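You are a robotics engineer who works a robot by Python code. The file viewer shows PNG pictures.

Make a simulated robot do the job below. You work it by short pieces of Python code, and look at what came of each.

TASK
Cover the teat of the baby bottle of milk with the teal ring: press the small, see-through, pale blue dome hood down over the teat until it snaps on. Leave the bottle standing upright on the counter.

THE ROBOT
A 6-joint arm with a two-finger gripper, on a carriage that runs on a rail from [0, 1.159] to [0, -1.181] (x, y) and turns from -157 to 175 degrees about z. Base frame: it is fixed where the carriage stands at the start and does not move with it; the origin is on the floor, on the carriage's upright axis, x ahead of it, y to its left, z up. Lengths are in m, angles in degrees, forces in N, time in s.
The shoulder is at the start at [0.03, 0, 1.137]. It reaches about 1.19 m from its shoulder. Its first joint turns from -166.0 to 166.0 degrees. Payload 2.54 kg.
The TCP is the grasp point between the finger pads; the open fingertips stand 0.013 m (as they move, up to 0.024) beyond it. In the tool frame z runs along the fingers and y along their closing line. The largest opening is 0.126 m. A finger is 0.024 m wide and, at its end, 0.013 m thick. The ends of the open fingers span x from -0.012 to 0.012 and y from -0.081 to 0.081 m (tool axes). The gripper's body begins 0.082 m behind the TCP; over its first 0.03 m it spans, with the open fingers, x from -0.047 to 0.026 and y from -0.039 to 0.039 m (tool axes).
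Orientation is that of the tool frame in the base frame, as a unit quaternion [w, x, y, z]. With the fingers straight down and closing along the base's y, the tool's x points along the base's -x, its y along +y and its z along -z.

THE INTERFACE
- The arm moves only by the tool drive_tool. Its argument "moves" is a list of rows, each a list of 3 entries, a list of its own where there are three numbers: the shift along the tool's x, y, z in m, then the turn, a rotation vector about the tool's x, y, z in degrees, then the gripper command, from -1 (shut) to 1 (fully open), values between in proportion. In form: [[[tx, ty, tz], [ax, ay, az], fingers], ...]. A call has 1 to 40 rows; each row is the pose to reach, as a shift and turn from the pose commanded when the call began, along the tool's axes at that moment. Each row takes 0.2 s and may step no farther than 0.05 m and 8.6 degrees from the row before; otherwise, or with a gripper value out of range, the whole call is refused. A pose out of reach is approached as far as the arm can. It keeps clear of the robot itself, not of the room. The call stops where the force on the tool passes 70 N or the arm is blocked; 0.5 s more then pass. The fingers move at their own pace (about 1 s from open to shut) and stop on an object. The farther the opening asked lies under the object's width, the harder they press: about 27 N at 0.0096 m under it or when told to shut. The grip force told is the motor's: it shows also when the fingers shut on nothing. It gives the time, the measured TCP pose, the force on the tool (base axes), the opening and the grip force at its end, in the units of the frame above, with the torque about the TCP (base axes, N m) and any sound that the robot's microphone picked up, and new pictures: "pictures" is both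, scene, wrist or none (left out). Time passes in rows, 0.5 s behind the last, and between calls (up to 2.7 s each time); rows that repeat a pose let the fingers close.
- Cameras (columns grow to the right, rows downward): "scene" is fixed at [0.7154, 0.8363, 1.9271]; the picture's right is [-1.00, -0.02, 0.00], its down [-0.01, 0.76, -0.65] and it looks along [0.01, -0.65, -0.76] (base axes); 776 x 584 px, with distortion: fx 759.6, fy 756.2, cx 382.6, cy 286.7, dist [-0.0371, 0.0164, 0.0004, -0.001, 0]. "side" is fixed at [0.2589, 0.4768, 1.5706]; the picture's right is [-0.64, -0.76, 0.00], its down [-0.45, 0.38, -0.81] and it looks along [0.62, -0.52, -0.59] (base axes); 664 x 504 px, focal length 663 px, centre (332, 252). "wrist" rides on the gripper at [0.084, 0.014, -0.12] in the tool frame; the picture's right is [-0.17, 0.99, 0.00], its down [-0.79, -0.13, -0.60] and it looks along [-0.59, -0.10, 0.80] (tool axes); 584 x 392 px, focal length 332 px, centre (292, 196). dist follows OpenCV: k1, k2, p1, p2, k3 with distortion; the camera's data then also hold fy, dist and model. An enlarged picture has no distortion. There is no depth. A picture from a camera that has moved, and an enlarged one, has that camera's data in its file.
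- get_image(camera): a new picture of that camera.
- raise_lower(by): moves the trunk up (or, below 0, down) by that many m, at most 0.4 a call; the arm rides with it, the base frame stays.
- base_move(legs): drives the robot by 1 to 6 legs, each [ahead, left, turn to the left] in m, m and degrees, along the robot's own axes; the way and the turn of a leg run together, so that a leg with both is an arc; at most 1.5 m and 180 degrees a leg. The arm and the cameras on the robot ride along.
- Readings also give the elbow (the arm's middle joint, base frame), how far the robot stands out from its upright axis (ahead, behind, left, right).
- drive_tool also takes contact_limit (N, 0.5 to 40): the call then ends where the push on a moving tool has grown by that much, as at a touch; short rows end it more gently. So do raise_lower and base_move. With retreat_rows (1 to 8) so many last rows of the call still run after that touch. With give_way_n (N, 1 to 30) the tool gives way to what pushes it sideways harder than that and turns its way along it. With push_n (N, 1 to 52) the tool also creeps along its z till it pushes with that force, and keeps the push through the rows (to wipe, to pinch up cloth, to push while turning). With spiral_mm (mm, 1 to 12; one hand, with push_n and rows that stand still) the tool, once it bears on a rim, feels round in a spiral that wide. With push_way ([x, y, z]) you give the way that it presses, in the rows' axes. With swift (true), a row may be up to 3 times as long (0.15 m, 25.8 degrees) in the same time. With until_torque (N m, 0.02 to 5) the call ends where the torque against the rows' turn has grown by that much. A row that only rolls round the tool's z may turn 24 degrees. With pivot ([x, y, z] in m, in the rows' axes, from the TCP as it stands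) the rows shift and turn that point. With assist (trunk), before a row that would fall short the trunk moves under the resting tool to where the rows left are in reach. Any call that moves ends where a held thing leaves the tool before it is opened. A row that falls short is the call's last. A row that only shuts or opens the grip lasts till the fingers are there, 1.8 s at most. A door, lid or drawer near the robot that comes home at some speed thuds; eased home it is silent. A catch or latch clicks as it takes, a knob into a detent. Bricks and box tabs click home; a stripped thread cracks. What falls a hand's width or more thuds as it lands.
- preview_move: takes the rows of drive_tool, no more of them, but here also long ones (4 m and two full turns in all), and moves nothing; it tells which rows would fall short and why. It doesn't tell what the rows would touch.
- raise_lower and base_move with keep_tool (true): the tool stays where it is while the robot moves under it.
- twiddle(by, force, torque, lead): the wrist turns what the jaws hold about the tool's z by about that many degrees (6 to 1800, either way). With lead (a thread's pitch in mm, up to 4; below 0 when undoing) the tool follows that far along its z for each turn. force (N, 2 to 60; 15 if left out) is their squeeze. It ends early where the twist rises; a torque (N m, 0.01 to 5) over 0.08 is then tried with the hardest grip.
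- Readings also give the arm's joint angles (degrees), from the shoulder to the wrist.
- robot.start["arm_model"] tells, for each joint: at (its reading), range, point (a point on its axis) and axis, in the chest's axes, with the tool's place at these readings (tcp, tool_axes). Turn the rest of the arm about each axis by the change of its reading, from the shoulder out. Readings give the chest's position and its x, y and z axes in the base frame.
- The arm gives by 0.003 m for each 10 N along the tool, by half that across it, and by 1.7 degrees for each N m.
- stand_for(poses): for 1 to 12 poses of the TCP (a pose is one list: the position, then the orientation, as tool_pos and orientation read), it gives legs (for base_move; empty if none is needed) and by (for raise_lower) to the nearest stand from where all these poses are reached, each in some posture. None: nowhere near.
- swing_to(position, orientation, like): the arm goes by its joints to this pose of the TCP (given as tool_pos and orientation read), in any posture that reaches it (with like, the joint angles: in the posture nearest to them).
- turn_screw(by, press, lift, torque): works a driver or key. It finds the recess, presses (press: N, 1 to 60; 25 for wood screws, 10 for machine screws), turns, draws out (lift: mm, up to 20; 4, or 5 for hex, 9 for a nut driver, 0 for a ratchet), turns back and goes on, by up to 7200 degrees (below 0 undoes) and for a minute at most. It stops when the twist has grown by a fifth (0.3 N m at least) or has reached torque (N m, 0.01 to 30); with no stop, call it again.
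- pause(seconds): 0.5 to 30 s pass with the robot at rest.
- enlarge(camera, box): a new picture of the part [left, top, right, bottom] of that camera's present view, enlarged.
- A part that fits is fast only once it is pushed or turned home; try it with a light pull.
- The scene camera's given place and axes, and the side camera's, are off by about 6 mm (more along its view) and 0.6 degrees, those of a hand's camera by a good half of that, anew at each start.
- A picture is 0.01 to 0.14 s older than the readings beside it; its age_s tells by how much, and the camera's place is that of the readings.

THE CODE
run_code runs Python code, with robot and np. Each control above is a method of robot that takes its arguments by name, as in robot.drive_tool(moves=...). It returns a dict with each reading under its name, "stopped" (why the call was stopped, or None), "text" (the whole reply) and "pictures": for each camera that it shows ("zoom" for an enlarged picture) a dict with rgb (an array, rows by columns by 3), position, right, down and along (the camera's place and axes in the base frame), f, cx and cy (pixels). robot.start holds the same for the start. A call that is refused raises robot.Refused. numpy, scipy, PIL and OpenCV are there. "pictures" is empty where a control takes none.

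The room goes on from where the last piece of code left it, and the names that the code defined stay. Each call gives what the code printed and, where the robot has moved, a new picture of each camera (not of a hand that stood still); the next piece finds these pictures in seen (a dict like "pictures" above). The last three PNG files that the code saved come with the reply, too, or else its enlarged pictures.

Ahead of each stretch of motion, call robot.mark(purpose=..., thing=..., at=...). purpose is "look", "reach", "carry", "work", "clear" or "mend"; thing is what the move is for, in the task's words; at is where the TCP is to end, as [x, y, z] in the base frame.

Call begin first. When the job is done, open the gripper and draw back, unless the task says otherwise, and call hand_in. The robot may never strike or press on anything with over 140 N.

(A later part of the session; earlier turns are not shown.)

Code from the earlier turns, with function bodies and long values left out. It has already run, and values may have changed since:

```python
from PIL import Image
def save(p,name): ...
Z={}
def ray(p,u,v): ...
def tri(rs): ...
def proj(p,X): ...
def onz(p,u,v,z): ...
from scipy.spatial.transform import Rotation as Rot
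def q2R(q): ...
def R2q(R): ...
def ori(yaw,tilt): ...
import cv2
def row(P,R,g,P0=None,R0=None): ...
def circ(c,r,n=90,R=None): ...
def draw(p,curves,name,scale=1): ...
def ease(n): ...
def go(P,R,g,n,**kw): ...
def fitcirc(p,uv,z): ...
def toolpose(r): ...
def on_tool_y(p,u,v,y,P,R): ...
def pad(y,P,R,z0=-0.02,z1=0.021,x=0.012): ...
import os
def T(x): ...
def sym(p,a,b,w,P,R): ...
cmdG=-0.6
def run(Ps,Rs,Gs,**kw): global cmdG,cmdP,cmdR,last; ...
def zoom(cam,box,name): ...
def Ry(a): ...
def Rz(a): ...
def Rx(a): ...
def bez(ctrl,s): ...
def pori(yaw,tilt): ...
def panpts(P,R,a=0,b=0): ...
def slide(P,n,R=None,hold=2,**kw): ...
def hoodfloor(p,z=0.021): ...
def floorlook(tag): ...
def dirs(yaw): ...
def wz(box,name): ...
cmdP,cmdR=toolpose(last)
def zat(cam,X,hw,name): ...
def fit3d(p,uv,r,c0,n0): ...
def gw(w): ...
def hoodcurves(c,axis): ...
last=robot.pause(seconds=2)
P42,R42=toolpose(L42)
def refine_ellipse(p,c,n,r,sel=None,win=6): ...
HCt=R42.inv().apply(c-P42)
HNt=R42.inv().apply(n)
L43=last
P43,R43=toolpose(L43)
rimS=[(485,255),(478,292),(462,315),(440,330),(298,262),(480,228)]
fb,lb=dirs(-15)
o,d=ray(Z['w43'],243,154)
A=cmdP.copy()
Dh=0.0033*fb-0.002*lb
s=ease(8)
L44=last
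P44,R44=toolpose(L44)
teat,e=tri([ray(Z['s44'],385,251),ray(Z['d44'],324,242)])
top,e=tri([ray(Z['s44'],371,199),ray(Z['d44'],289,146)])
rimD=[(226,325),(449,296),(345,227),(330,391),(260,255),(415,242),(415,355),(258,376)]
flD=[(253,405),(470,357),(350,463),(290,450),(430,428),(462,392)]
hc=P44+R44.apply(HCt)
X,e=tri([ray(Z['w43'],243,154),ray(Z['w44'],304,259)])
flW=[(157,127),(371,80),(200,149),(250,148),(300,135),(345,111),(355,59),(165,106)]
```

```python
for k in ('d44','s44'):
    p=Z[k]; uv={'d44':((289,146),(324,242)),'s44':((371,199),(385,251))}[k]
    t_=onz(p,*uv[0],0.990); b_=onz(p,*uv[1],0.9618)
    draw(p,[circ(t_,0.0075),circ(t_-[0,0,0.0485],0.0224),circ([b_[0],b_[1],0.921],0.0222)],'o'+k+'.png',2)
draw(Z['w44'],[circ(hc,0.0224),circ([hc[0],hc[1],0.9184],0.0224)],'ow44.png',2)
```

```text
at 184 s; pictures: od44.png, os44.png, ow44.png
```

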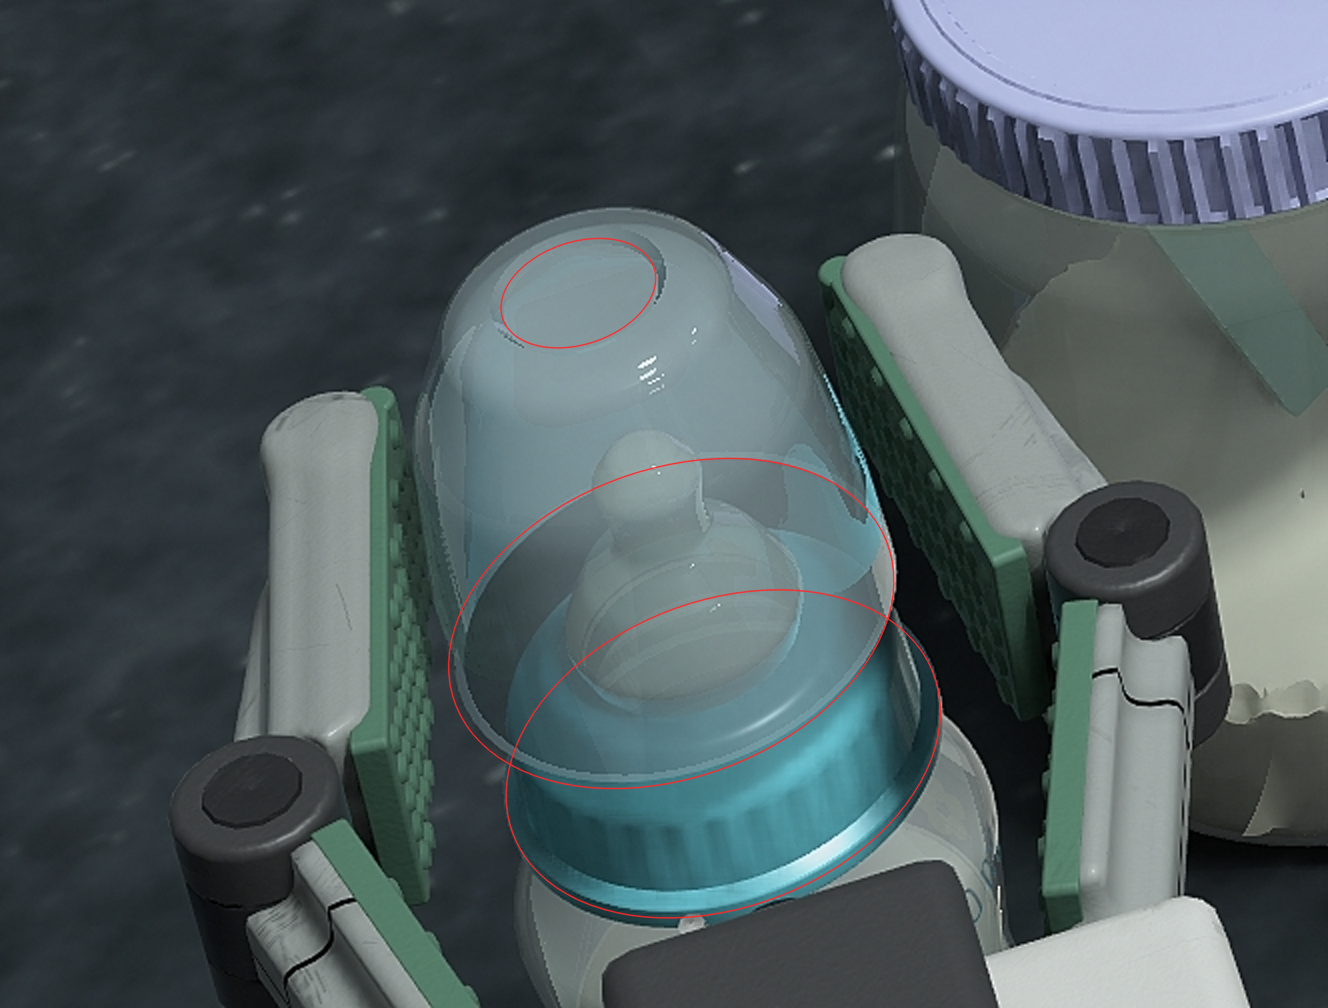

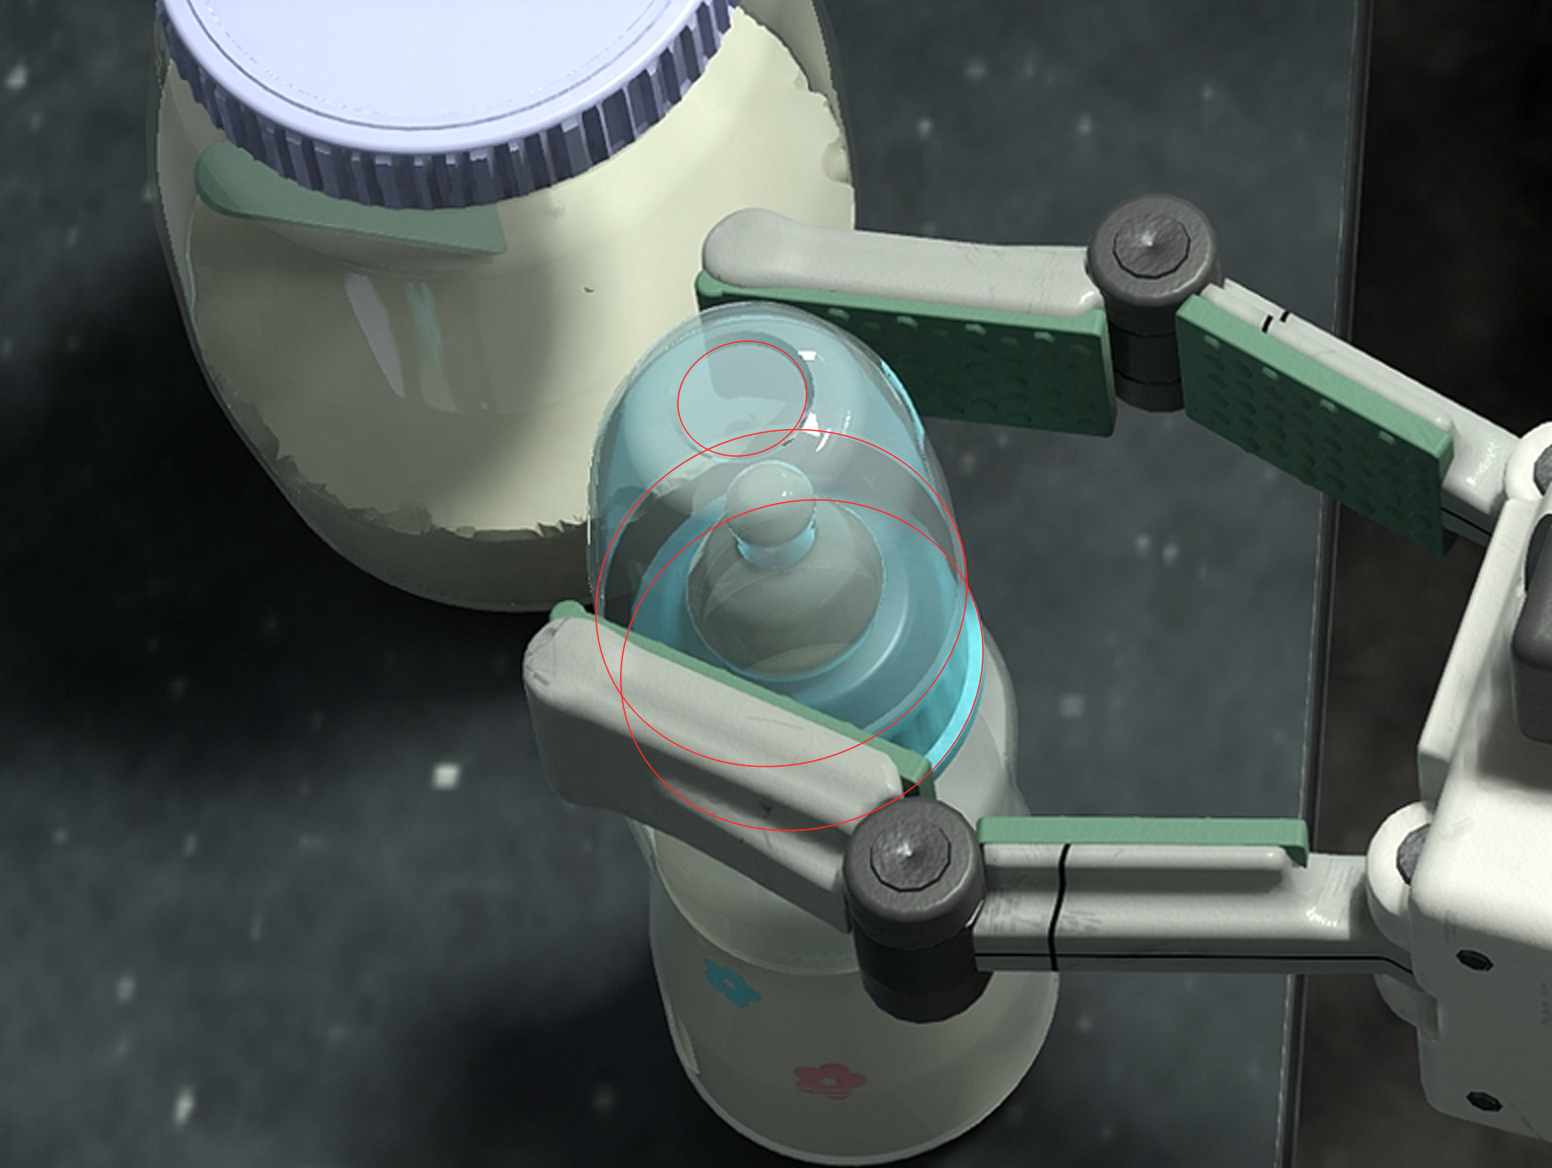

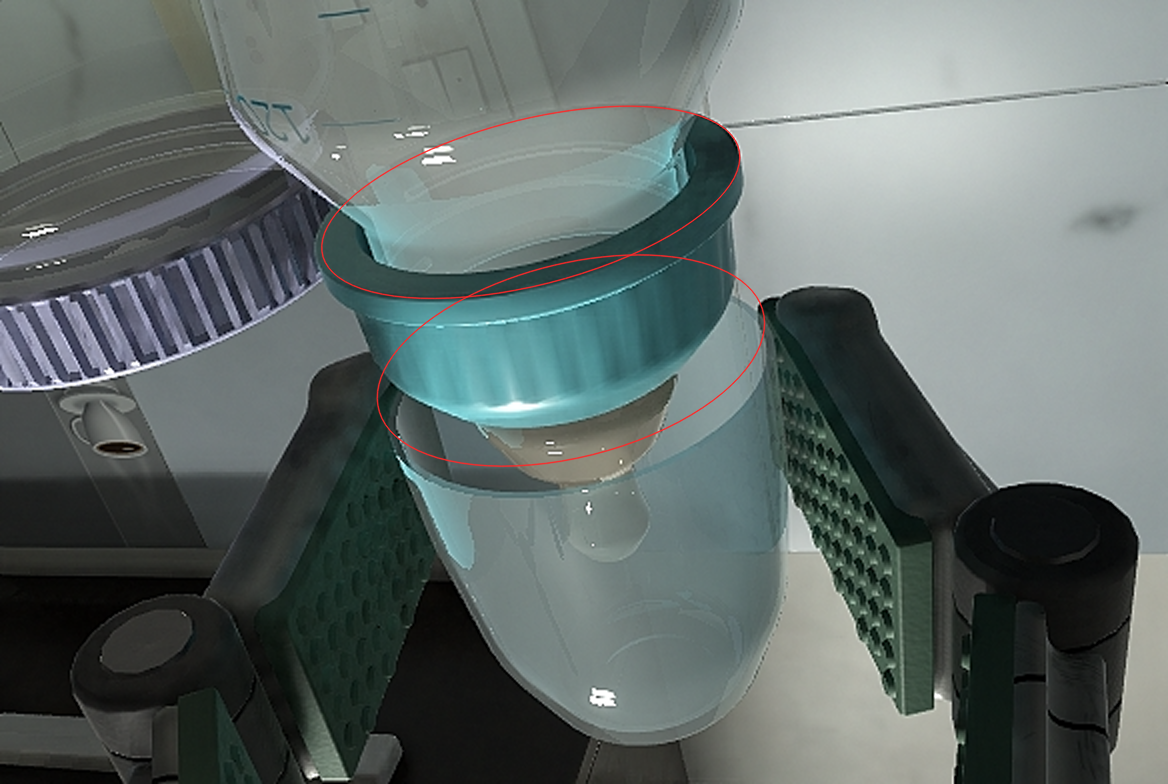

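```python
def camM(p): return np.array([p['right'],p['down'],p['along']])
c42=P42+R42.apply(HCt); cc=camM(Z['w42'])@(c42-Z['w42']['position']); nc=camM(Z['w42'])@R42.apply(HNt)
hc=Z['w44']['position']+camM(Z['w44']).T@cc; print(hc,camM(Z['w44']).T@nc)
print('teat',(X-hc)@fb,(X-hc)@lb)
for z in (0.9165,0.917,0.9175): r_=fitcirc(Z['w44'],flW,z); print('flange w',z,r_,(np.r_[r_[0][:2],0]-hc)@fb,(np.r_[r_[0][:2],0]-hc)@lb)
```

```text
[0.85503039 0.32414942 0.94037608] [-5.40925863e-03 -9.46150465e-04 -9.99867143e-01]
teat -0.002436798728032181 0.00032917084909359155
flange w 0.9165 (array([0.8526, 0.3244, 0.0221]), np.float64(0.00035)) -0.0024124281112033992 -0.0003869890452592934
flange w 0.917 (array([0.8538, 0.3239, 0.0223]), np.float64(0.00035)) -0.0011239075971052775 -0.0005593691042808086
flange w 0.9175 (array([0.8549, 0.3234, 0.0225]), np.float64(0.00035)) 6.802033436394832e-05 -0.000757631067812573
at 184 s; pictures: none, as the robot has not moved
```

```python
A=cmdP.copy(); Dh=-0.0006*fb-0.001*lb
robot.mark(purpose='work',thing='pale blue dome hood, onto the teat of the baby bottle',at=(A+Dh-[0,0,0.021]).round(4).tolist())
ds=[0.002,0.005,0.008,0.0105,0.0125]+list(np.arange(0.014,0.0241,0.0012))
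run([A+Dh*min(1,d/0.004)-np.array([0,0,d]) for d in ds],[cmdR]*len(ds),[cmdG]*len(ds),contact_limit=3.5); L45=last
def blook(t): zat('scene',[0.86,0.324,0.935],65,'s'+t); zat('side',[0.86,0.324,0.935],56,'d'+t); zoom('wrist',[175,95,415,270],'w'+t)
blook('45')
```

```text
time: 185.6
tool_pos: [0.8488, 0.325, 0.9394]
orientation: [0.699, 0.106, 0.703, -0.077]
contact_force: [0.5, 1.0, 0.4]
ft_torque: [0.01, 0.0, -0.02]
grip_width: 0.0418
grasp_force: 6.6
joint angles: [-24.8, 50.9, 0.0, 150.9, -89.1, 39.0, 91.6]
elbow: [0.3475, 0.2614, 1.3008]
joints allow a turn about the tool's z of: [80.0, -260.0]
trunk travel left (down, up): [-0.241, 0.249]
robot x, y, heading: [-0.0033, 0.1196, -0.6]
stands out: [0.879, 0.238, 1.271, 1.531]
chest position: [-0.0003, 0.1184, 1.0205]
chest axes: [[0.9999, -0.0105, -0.0001], [0.0105, 0.9999, 0.0], [0.0001, 0.0, 1.0]]
stopped in row 5: the force on the tool changed by as much as was asked; the commanded pose now lies on the row's line, as far along as the tool got
cmd [0.8488 0.325  0.9394] [ 0.699  0.106  0.703 -0.077]
at 186 s; pictures: scene, wrist, side, s45.png, d45.png, w45.png
```

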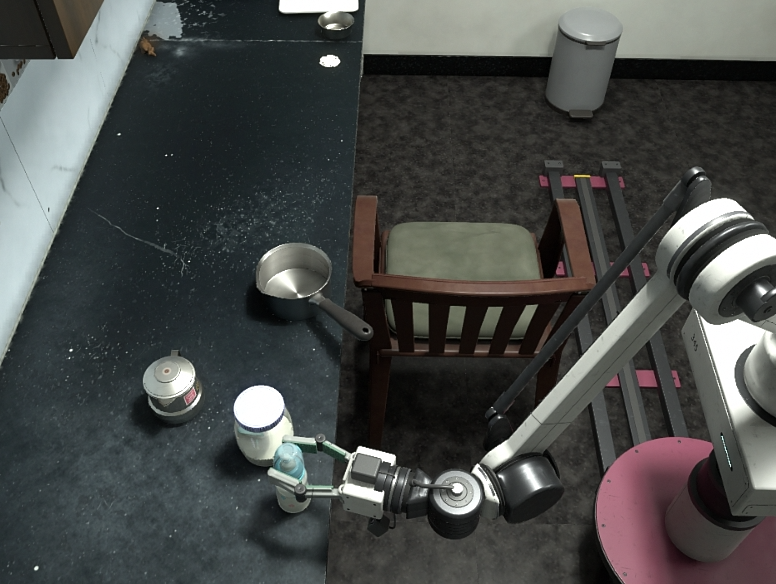

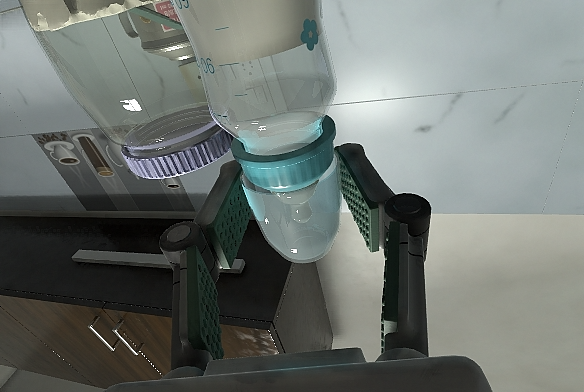

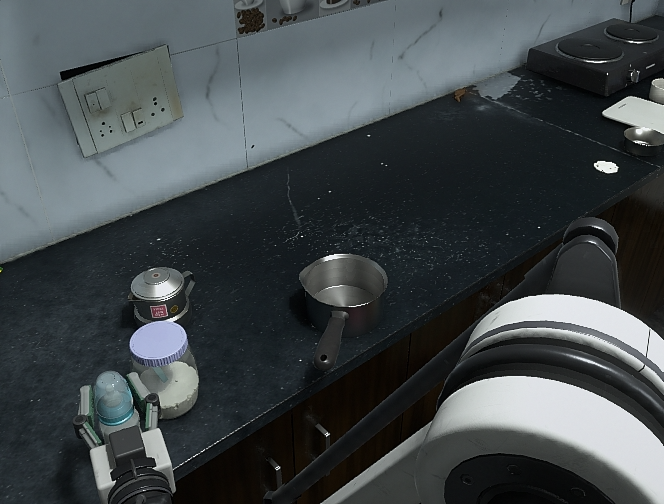

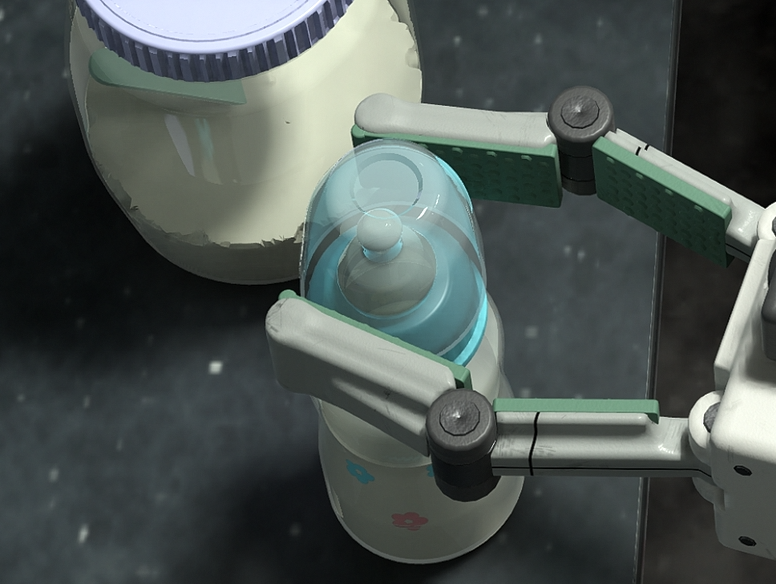

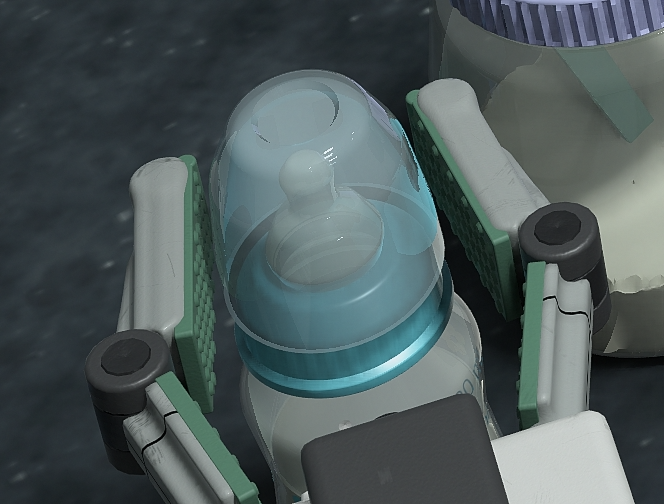

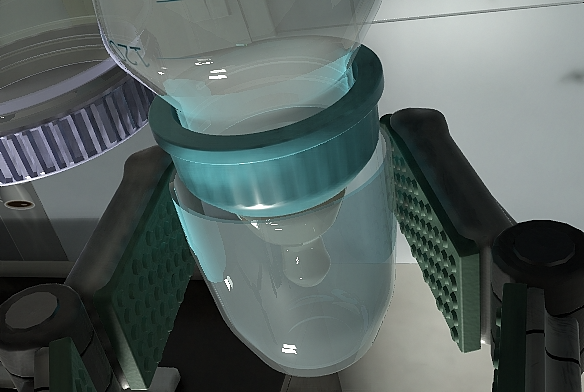

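```python
P45,R45=toolpose(L45)
teat,e=tri([ray(Z['s45'],380,229),ray(Z['d45'],307,176)]); print('teat',teat,e)
top,e=tri([ray(Z['s45'],386,186),ray(Z['d45'],295,112)]); print('hood top',top,e,(teat-top)@fb,(teat-top)@lb)
def up(k,box,sc,curves,name):
    p=Z[k]; im=np.asarray(p['rgb']).astype(np.uint8)[box[1]:box[3],box[0]:box[2]]
    im=cv2.resize(im,None,fx=sc,fy=sc,interpolation=cv2.INTER_CUBIC).copy()
    for c in curves:
        uv=(proj(p,c)-box[:2])*sc
        for q in uv[::2]: cv2.circle(im,(int(round(q[0])),int(round(q[1]))),1,(255,40,40),-1)
    Image.fromarray(im).save(name)
for k,uv,box in (('d45',(307,176),[190,50,490,410]),('s45',(380,229),[270,120,520,380])):
    b_=onz(Z[k],*uv,0.9618)
    up(k,box,3 if k[0]=='d' else 4,[circ([b_[0],b_[1],0.9345],0.0222),circ([b_[0],b_[1],0.921],0.0222)],'o'+k+'.png')
r_=fitcirc(Z['w45'],[(149,117),(384,68),(200,143),(250,142),(300,130),(350,106),(365,45),(158,95)],0.917); print(r_)
up('w45',[130,20,430,392],3,[circ([*r_[0][:2],0.917],0.0223),circ([*r_[0][:2],0.9335],0.0223)],'ow45.png')
```

```text
teat [0.85968087 0.32359845 0.96204129] [np.float64(0.0017), np.float64(0.0017)]
hood top [0.85634503 0.32347197 0.98315958] [np.float64(0.0014), np.float64(0.0014)] 0.0031894438927509527 0.000985547853170074
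(array([0.8574, 0.3228, 0.0221]), np.float64(0.00066))
at 186 s; pictures: od45.png, os45.png, ow45.png
```

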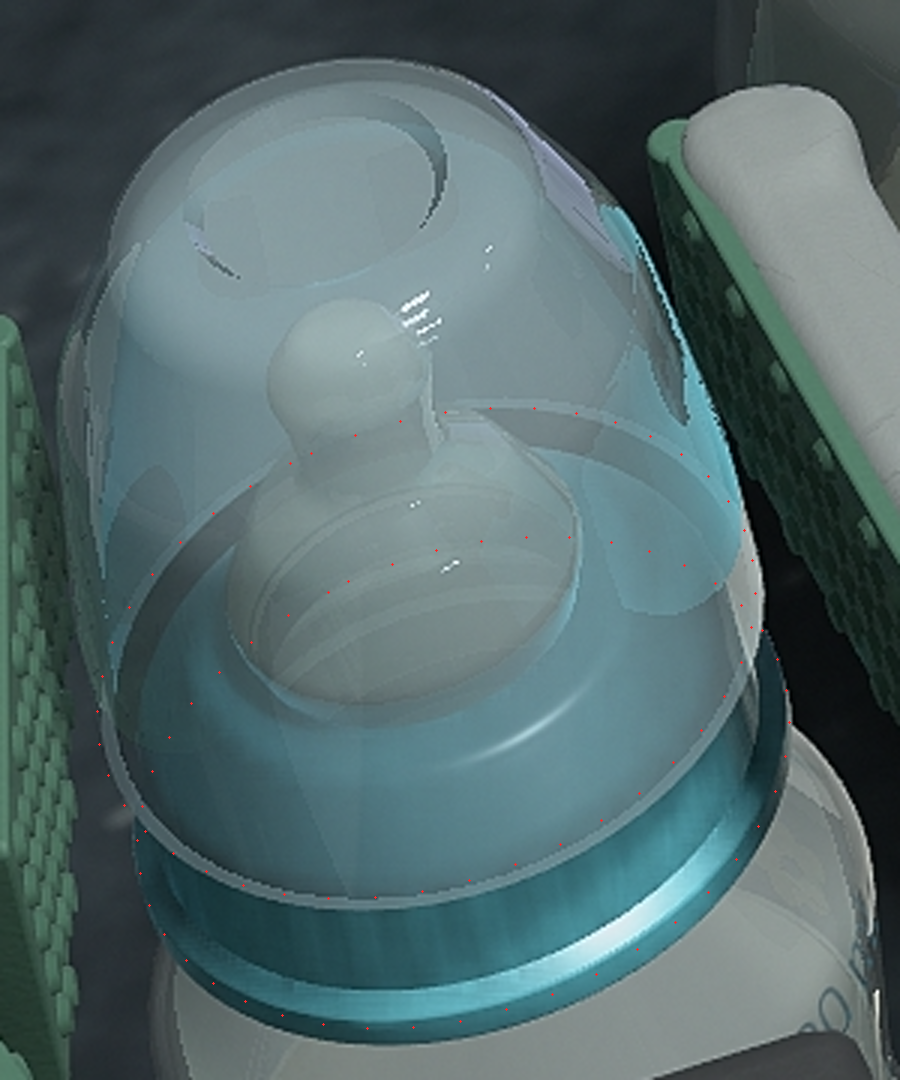

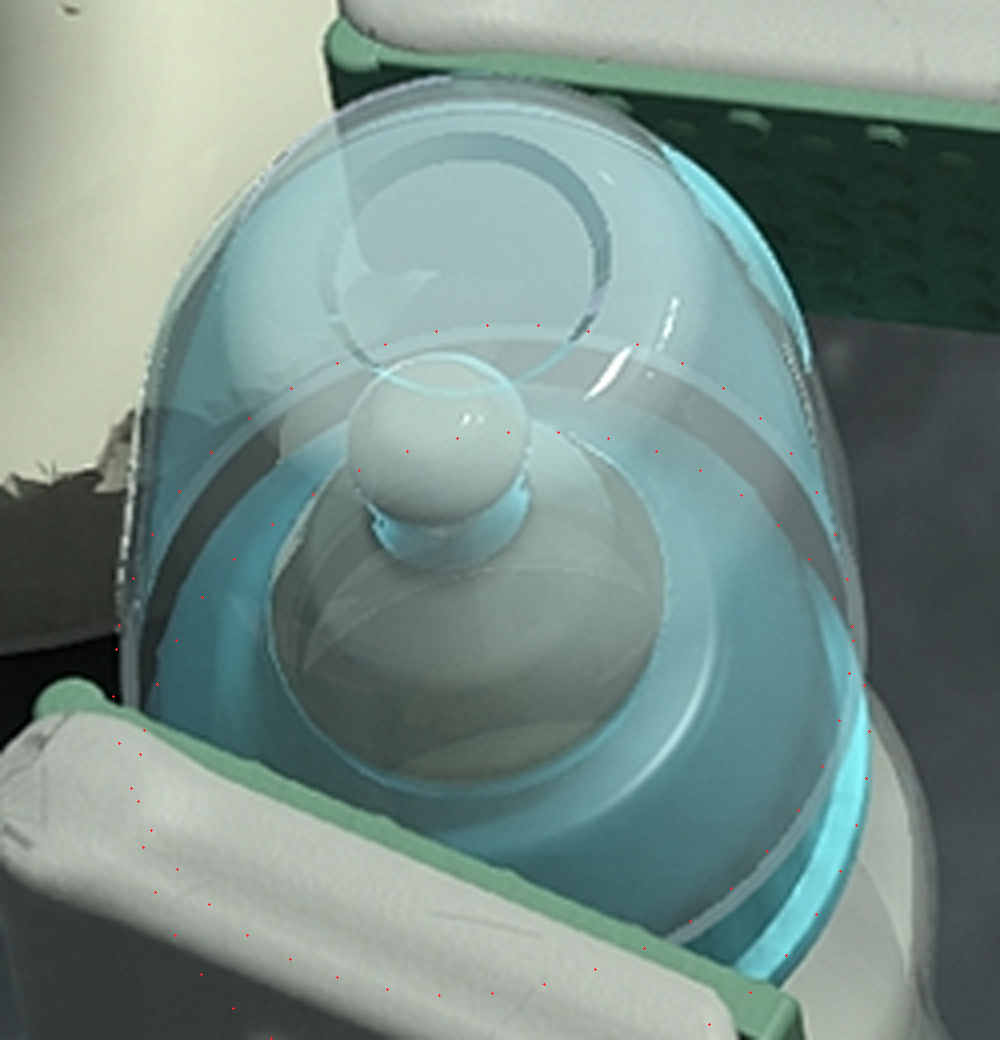

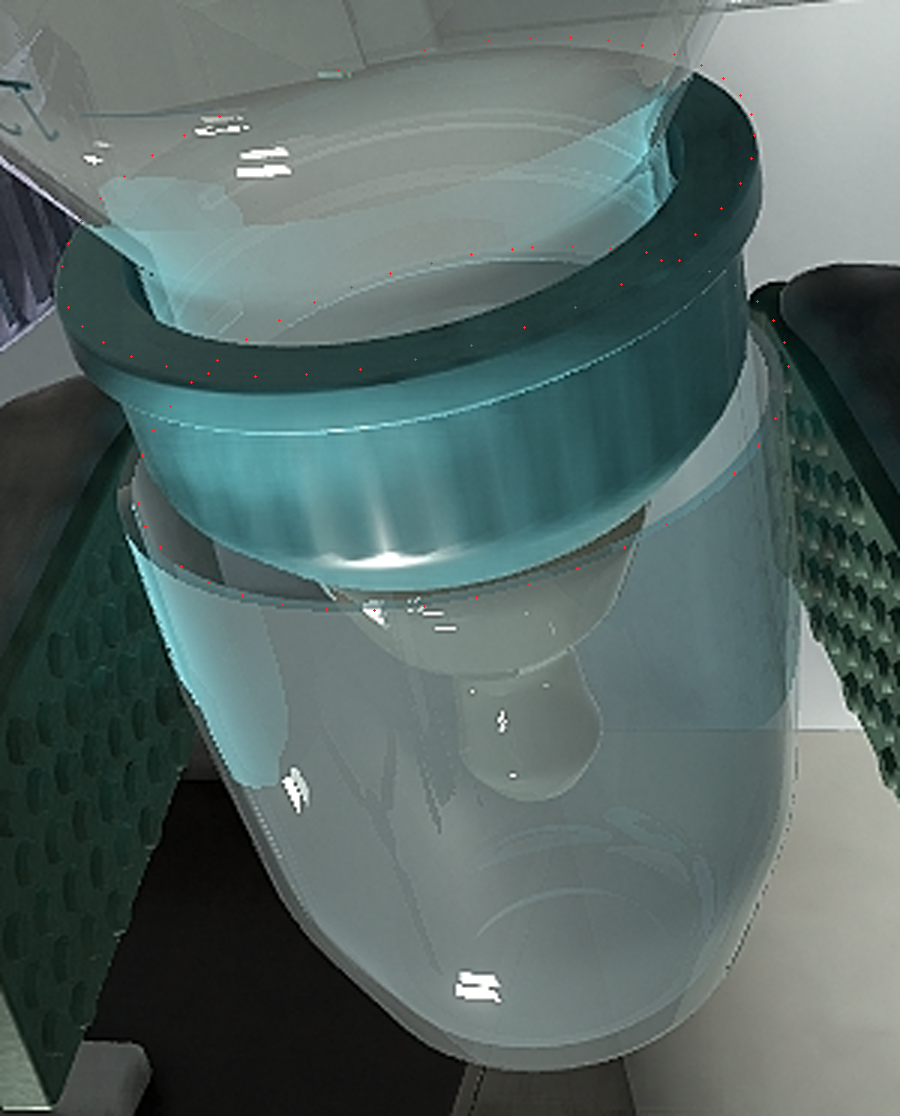

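```python
HRt=np.array([0.006,0,0.006])
def adjust(df,dl,dz,pitch,roll,n=4,**kw):
    Q=Rot.from_rotvec(np.radians(pitch)*lb)*Rot.from_rotvec(np.radians(roll)*fb)
    Hc=cmdP+cmdR.apply(HRt); Rn=Q*cmdR
    return go(Hc+df*fb+dl*lb+[0,0,dz]-Rn.apply(HRt),Rn,cmdG,n,**kw)
adjust(0.0008,0.0004,0.001,3.0,-0.6); L46=last
blook('46')
def ov(t,z):
    for k,uv,box in (('d'+t,(307,176),[190,50,490,410]),('s'+t,(380,229),[270,120,520,380])):
        b_=onz(Z[k],*uv,0.9618); os.remove(k+'.png')
        up(k,box,3 if k[0]=='d' else 4,[circ([b_[0],b_[1],z],0.0222,180),circ([b_[0],b_[1],z+0.0485],0.008),circ(b_,0.0003)],'o'+k+'.png')
ov('46',0.9352)
```

```text
time: 186.7
tool_pos: [0.851, 0.3237, 0.9406]
orientation: [0.682, 0.103, 0.719, -0.08]
contact_force: [-0.8, 0.0, 0.2]
ft_torque: [-0.02, 0.0, -0.01]
grip_width: 0.0418
grasp_force: 6.4
joint angles: [-24.7, 49.7, 0.0, 149.6, -84.8, 39.0, 87.4]
elbow: [0.339, 0.2566, 1.311]
joints allow a turn about the tool's z of: [80.0, -260.0]
trunk travel left (down, up): [-0.241, 0.249]
robot x, y, heading: [-0.0033, 0.1197, -0.6]
stands out: [0.882, 0.238, 1.271, 1.531]
chest position: [-0.0004, 0.1183, 1.0205]
chest axes: [[0.9999, -0.0104, 0.0], [0.0104, 0.9999, 0.0], [0.0, 0.0, 1.0]]
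cmd [0.85   0.3252 0.9407] [ 0.6799  0.105   0.7215 -0.0785]
at 187 s; pictures: scene, wrist, side, w46.png, od46.png, os46.png
```

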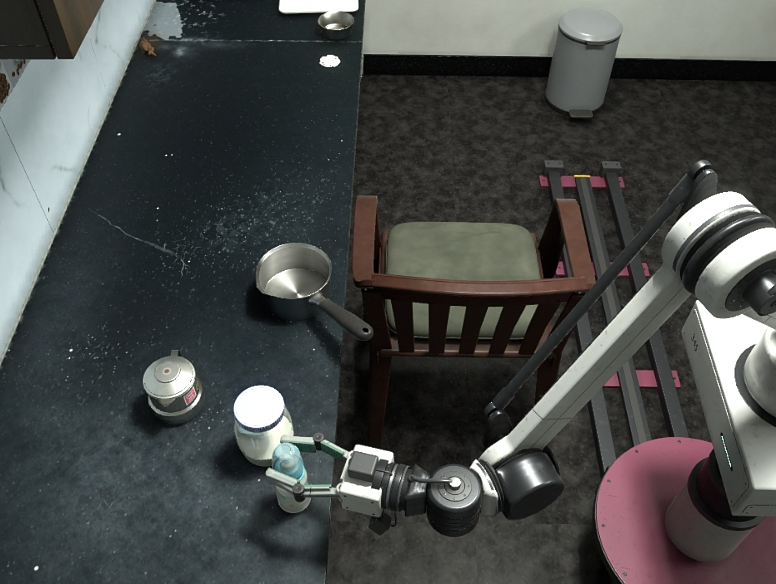

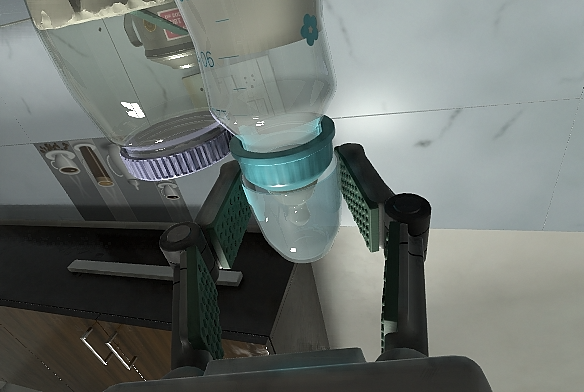

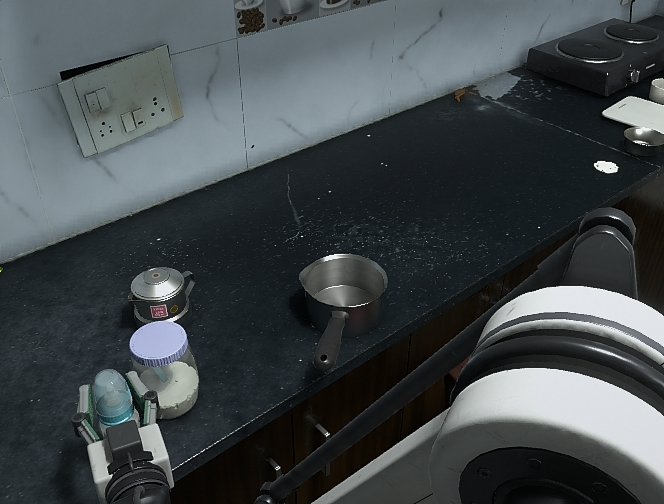

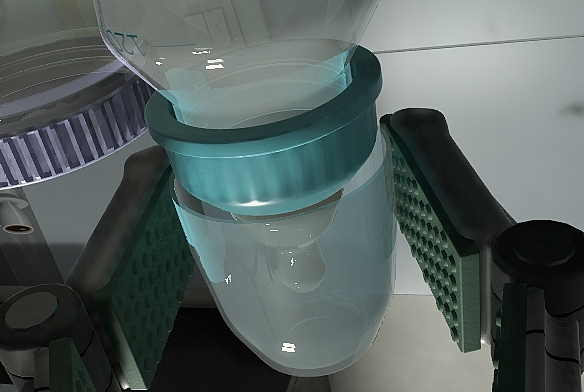

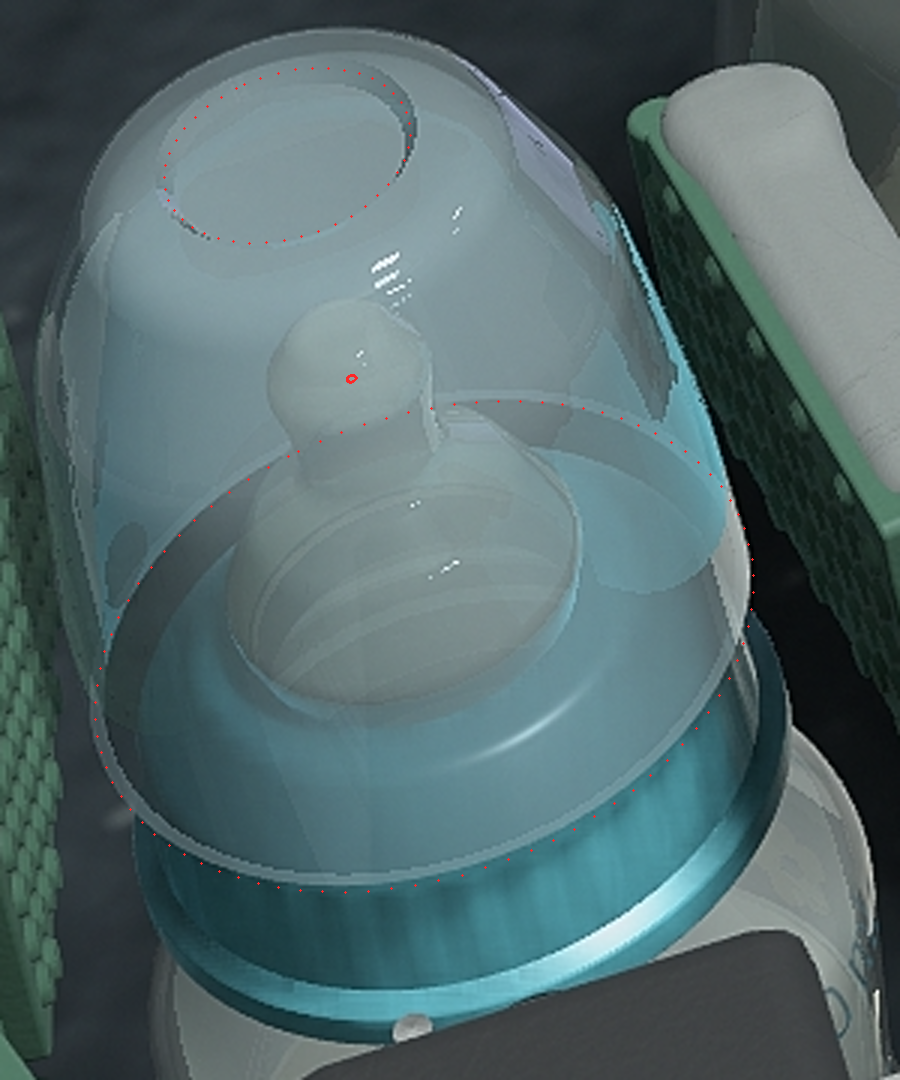

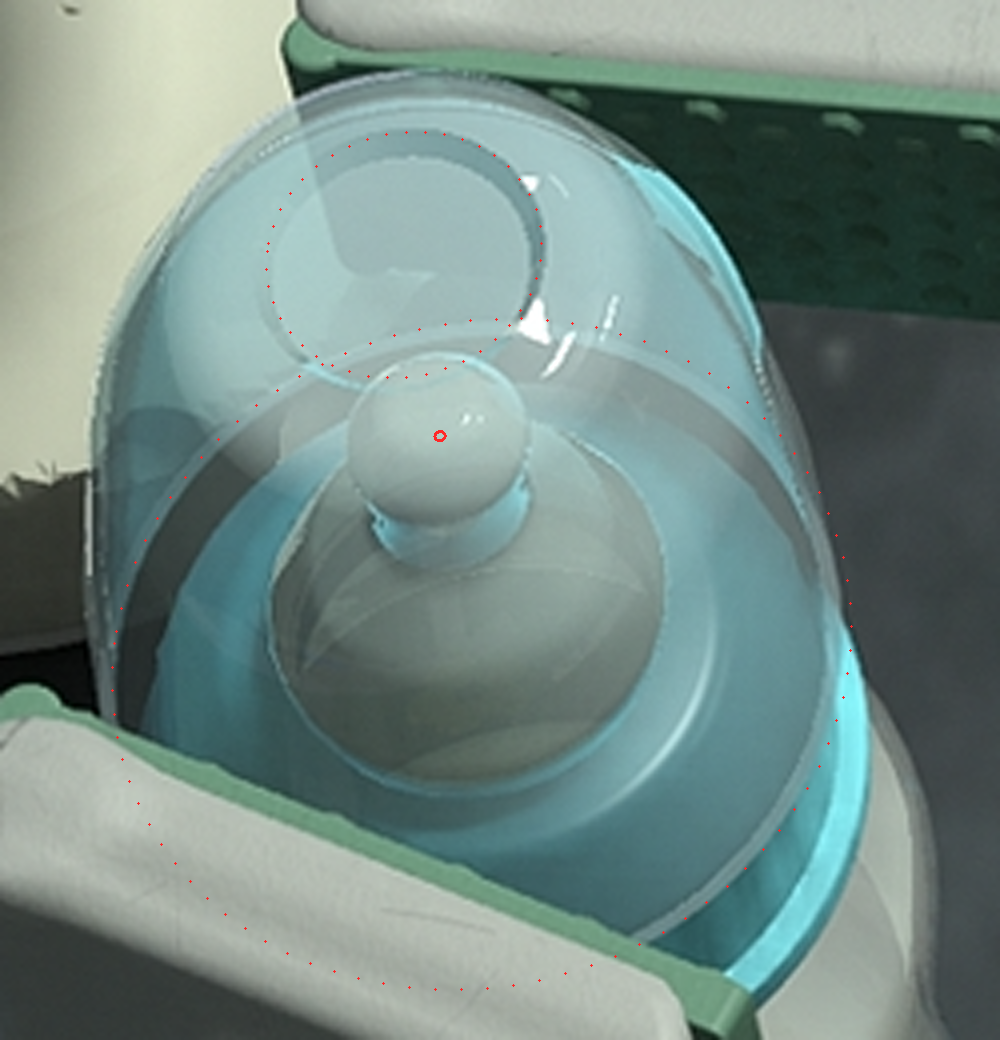

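```python
A=cmdP.copy()
ds=list(np.arange(0.001,0.0171,0.001))
run([A-np.array([0,0,d]) for d in ds],[cmdR]*len(ds),[cmdG]*len(ds),contact_limit=4); L47=last
blook('47'); ov('47',0.9355+last['tool_pos'][2]-0.9406)
```

```text
time: 190.2
tool_pos: [0.8503, 0.3238, 0.9274]
orientation: [0.681, 0.104, 0.721, -0.079]
contact_force: [0.2, 0.4, -1.6]
ft_torque: [-0.02, 0.0, 0.02]
grip_width: 0.0418
grasp_force: 6.7
joint angles: [-24.7, 51.1, 0.0, 150.7, -84.7, 39.1, 87.4]
elbow: [0.348, 0.2594, 1.3005]
joints allow a turn about the tool's z of: [80.0, -260.0]
trunk travel left (down, up): [-0.241, 0.249]
robot x, y, heading: [-0.0033, 0.1197, -0.6]
stands out: [0.881, 0.238, 1.271, 1.531]
chest position: [-0.0003, 0.1184, 1.0205]
chest axes: [[0.9999, -0.0104, -0.0001], [0.0104, 0.9999, 0.0], [0.0001, 0.0, 1.0]]
heard: snap
stopped in row 15: the force on the tool changed by as much as was asked; the commanded pose now lies on the row's line, as far along as the tool got
cmd [0.8503 0.3238 0.9274] [ 0.6808  0.104   0.7208 -0.079 ]
at 190 s; pictures: scene, wrist, side, w47.png, od47.png, os47.png
```

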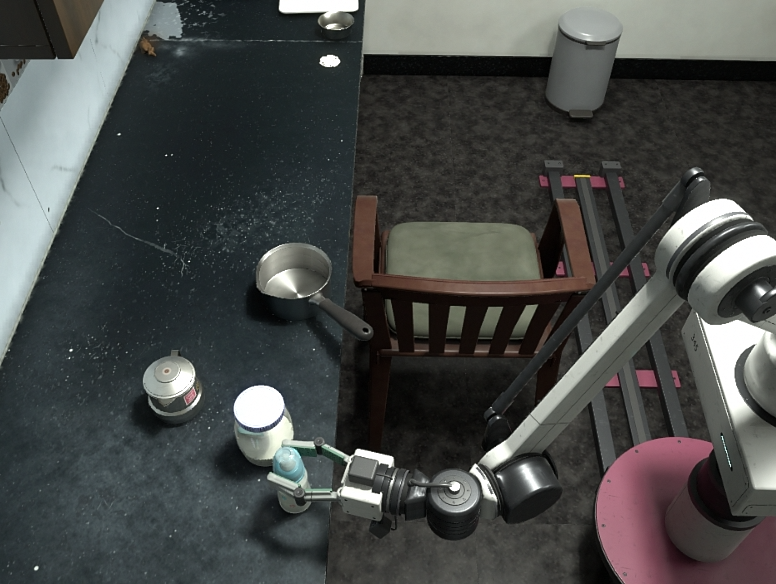

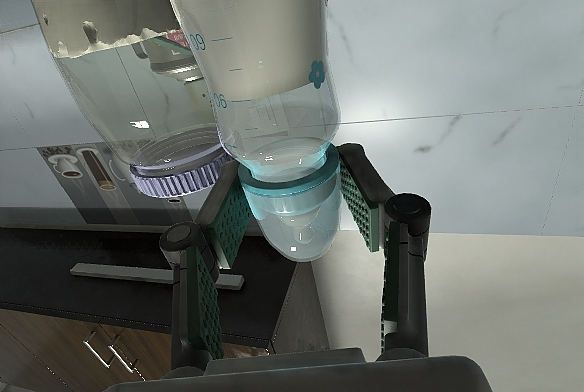

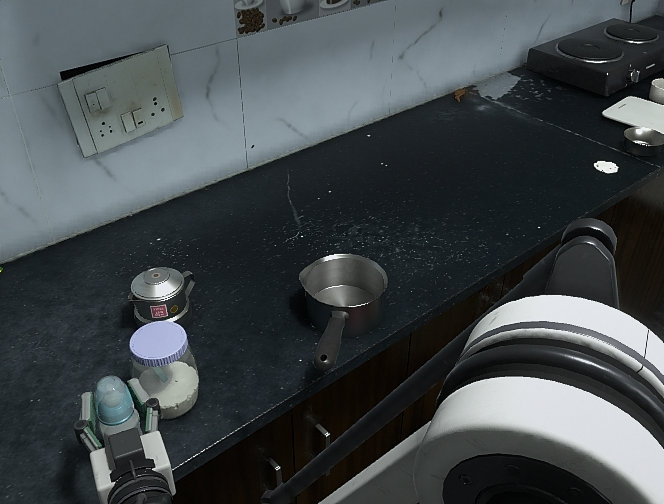

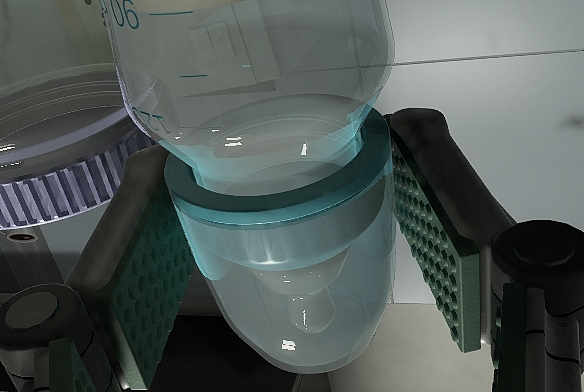

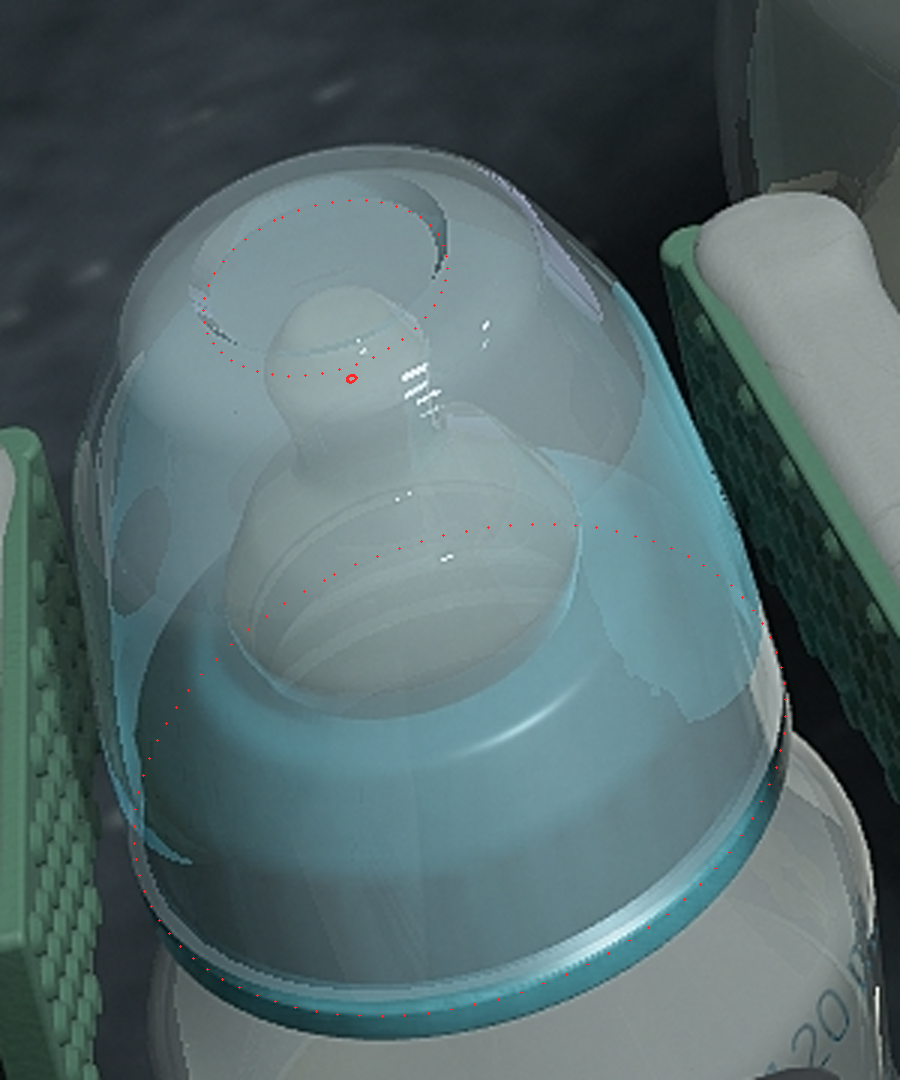

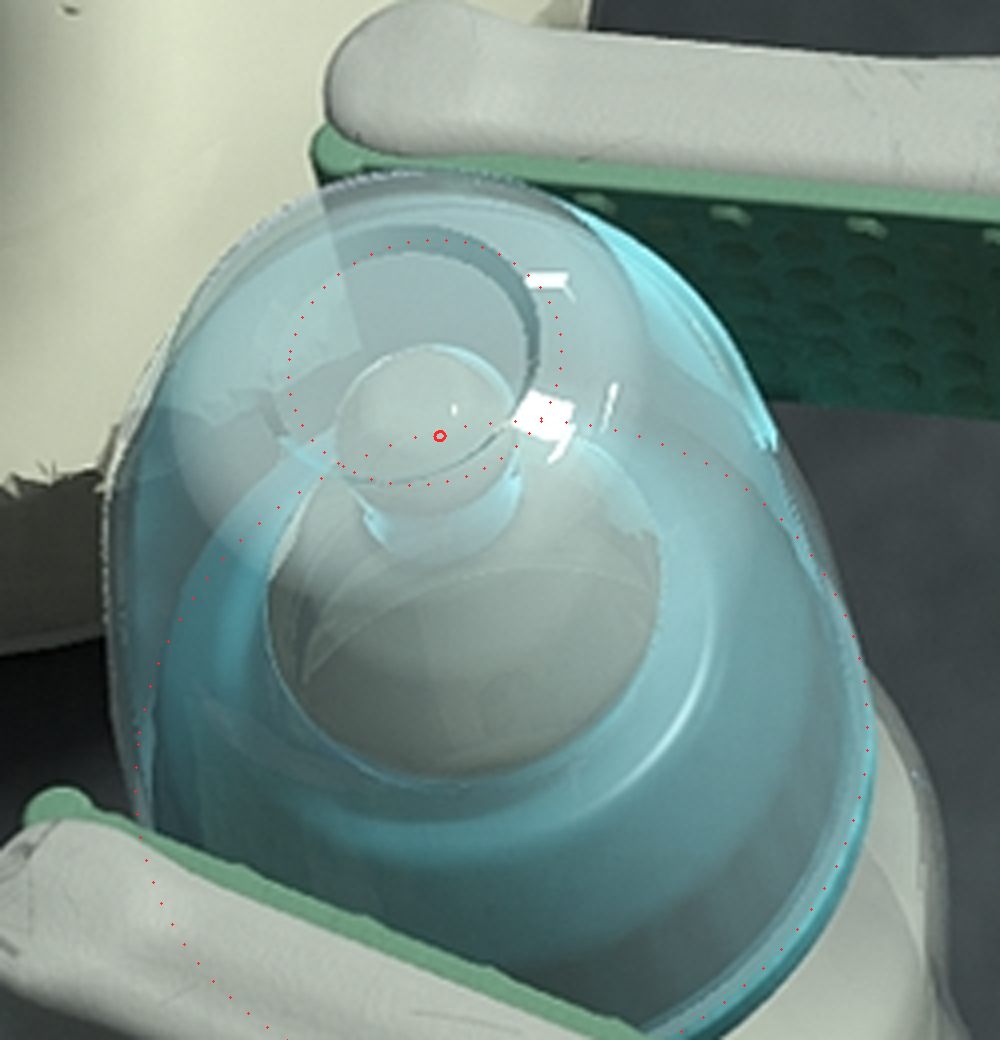

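```python
A=cmdP.copy()
run([A+np.array([0,0,d]) for d in (0.001,0.0025,0.004,0.004,0.004,0.004)],[cmdR]*6,[cmdG]*6)
zat('side',[0.86,0.324,0.905],75,'d48'); zoom('wrist',[175,95,415,270],'w48')
```

```text
time: 191.5
tool_pos: [0.8507, 0.3244, 0.9343]
orientation: [0.682, 0.104, 0.72, -0.08]
contact_force: [0.0, 0.2, -0.7]
mean force: [0.0, -0.54, -1.14]
ft_torque: [0.02, 0.02, -0.02]
grip_width: 0.0418
grasp_force: 6.3
joint angles: [-24.7, 50.5, 0.0, 150.2, -84.6, 39.1, 87.4]
elbow: [0.3446, 0.258, 1.3048]
joints allow a turn about the tool's z of: [80.0, -260.0]
trunk travel left (down, up): [-0.241, 0.249]
robot x, y, heading: [-0.0033, 0.1197, -0.6]
stands out: [0.882, 0.238, 1.271, 1.531]
chest position: [-0.0003, 0.1184, 1.0205]
chest axes: [[0.9999, -0.0104, -0.0001], [0.0104, 0.9999, 0.0], [0.0001, 0.0, 1.0]]
cmd [0.8503 0.3238 0.9314] [ 0.6808  0.104   0.7208 -0.079 ]
at 192 s; pictures: scene, wrist, side, d48.png, w48.png
```

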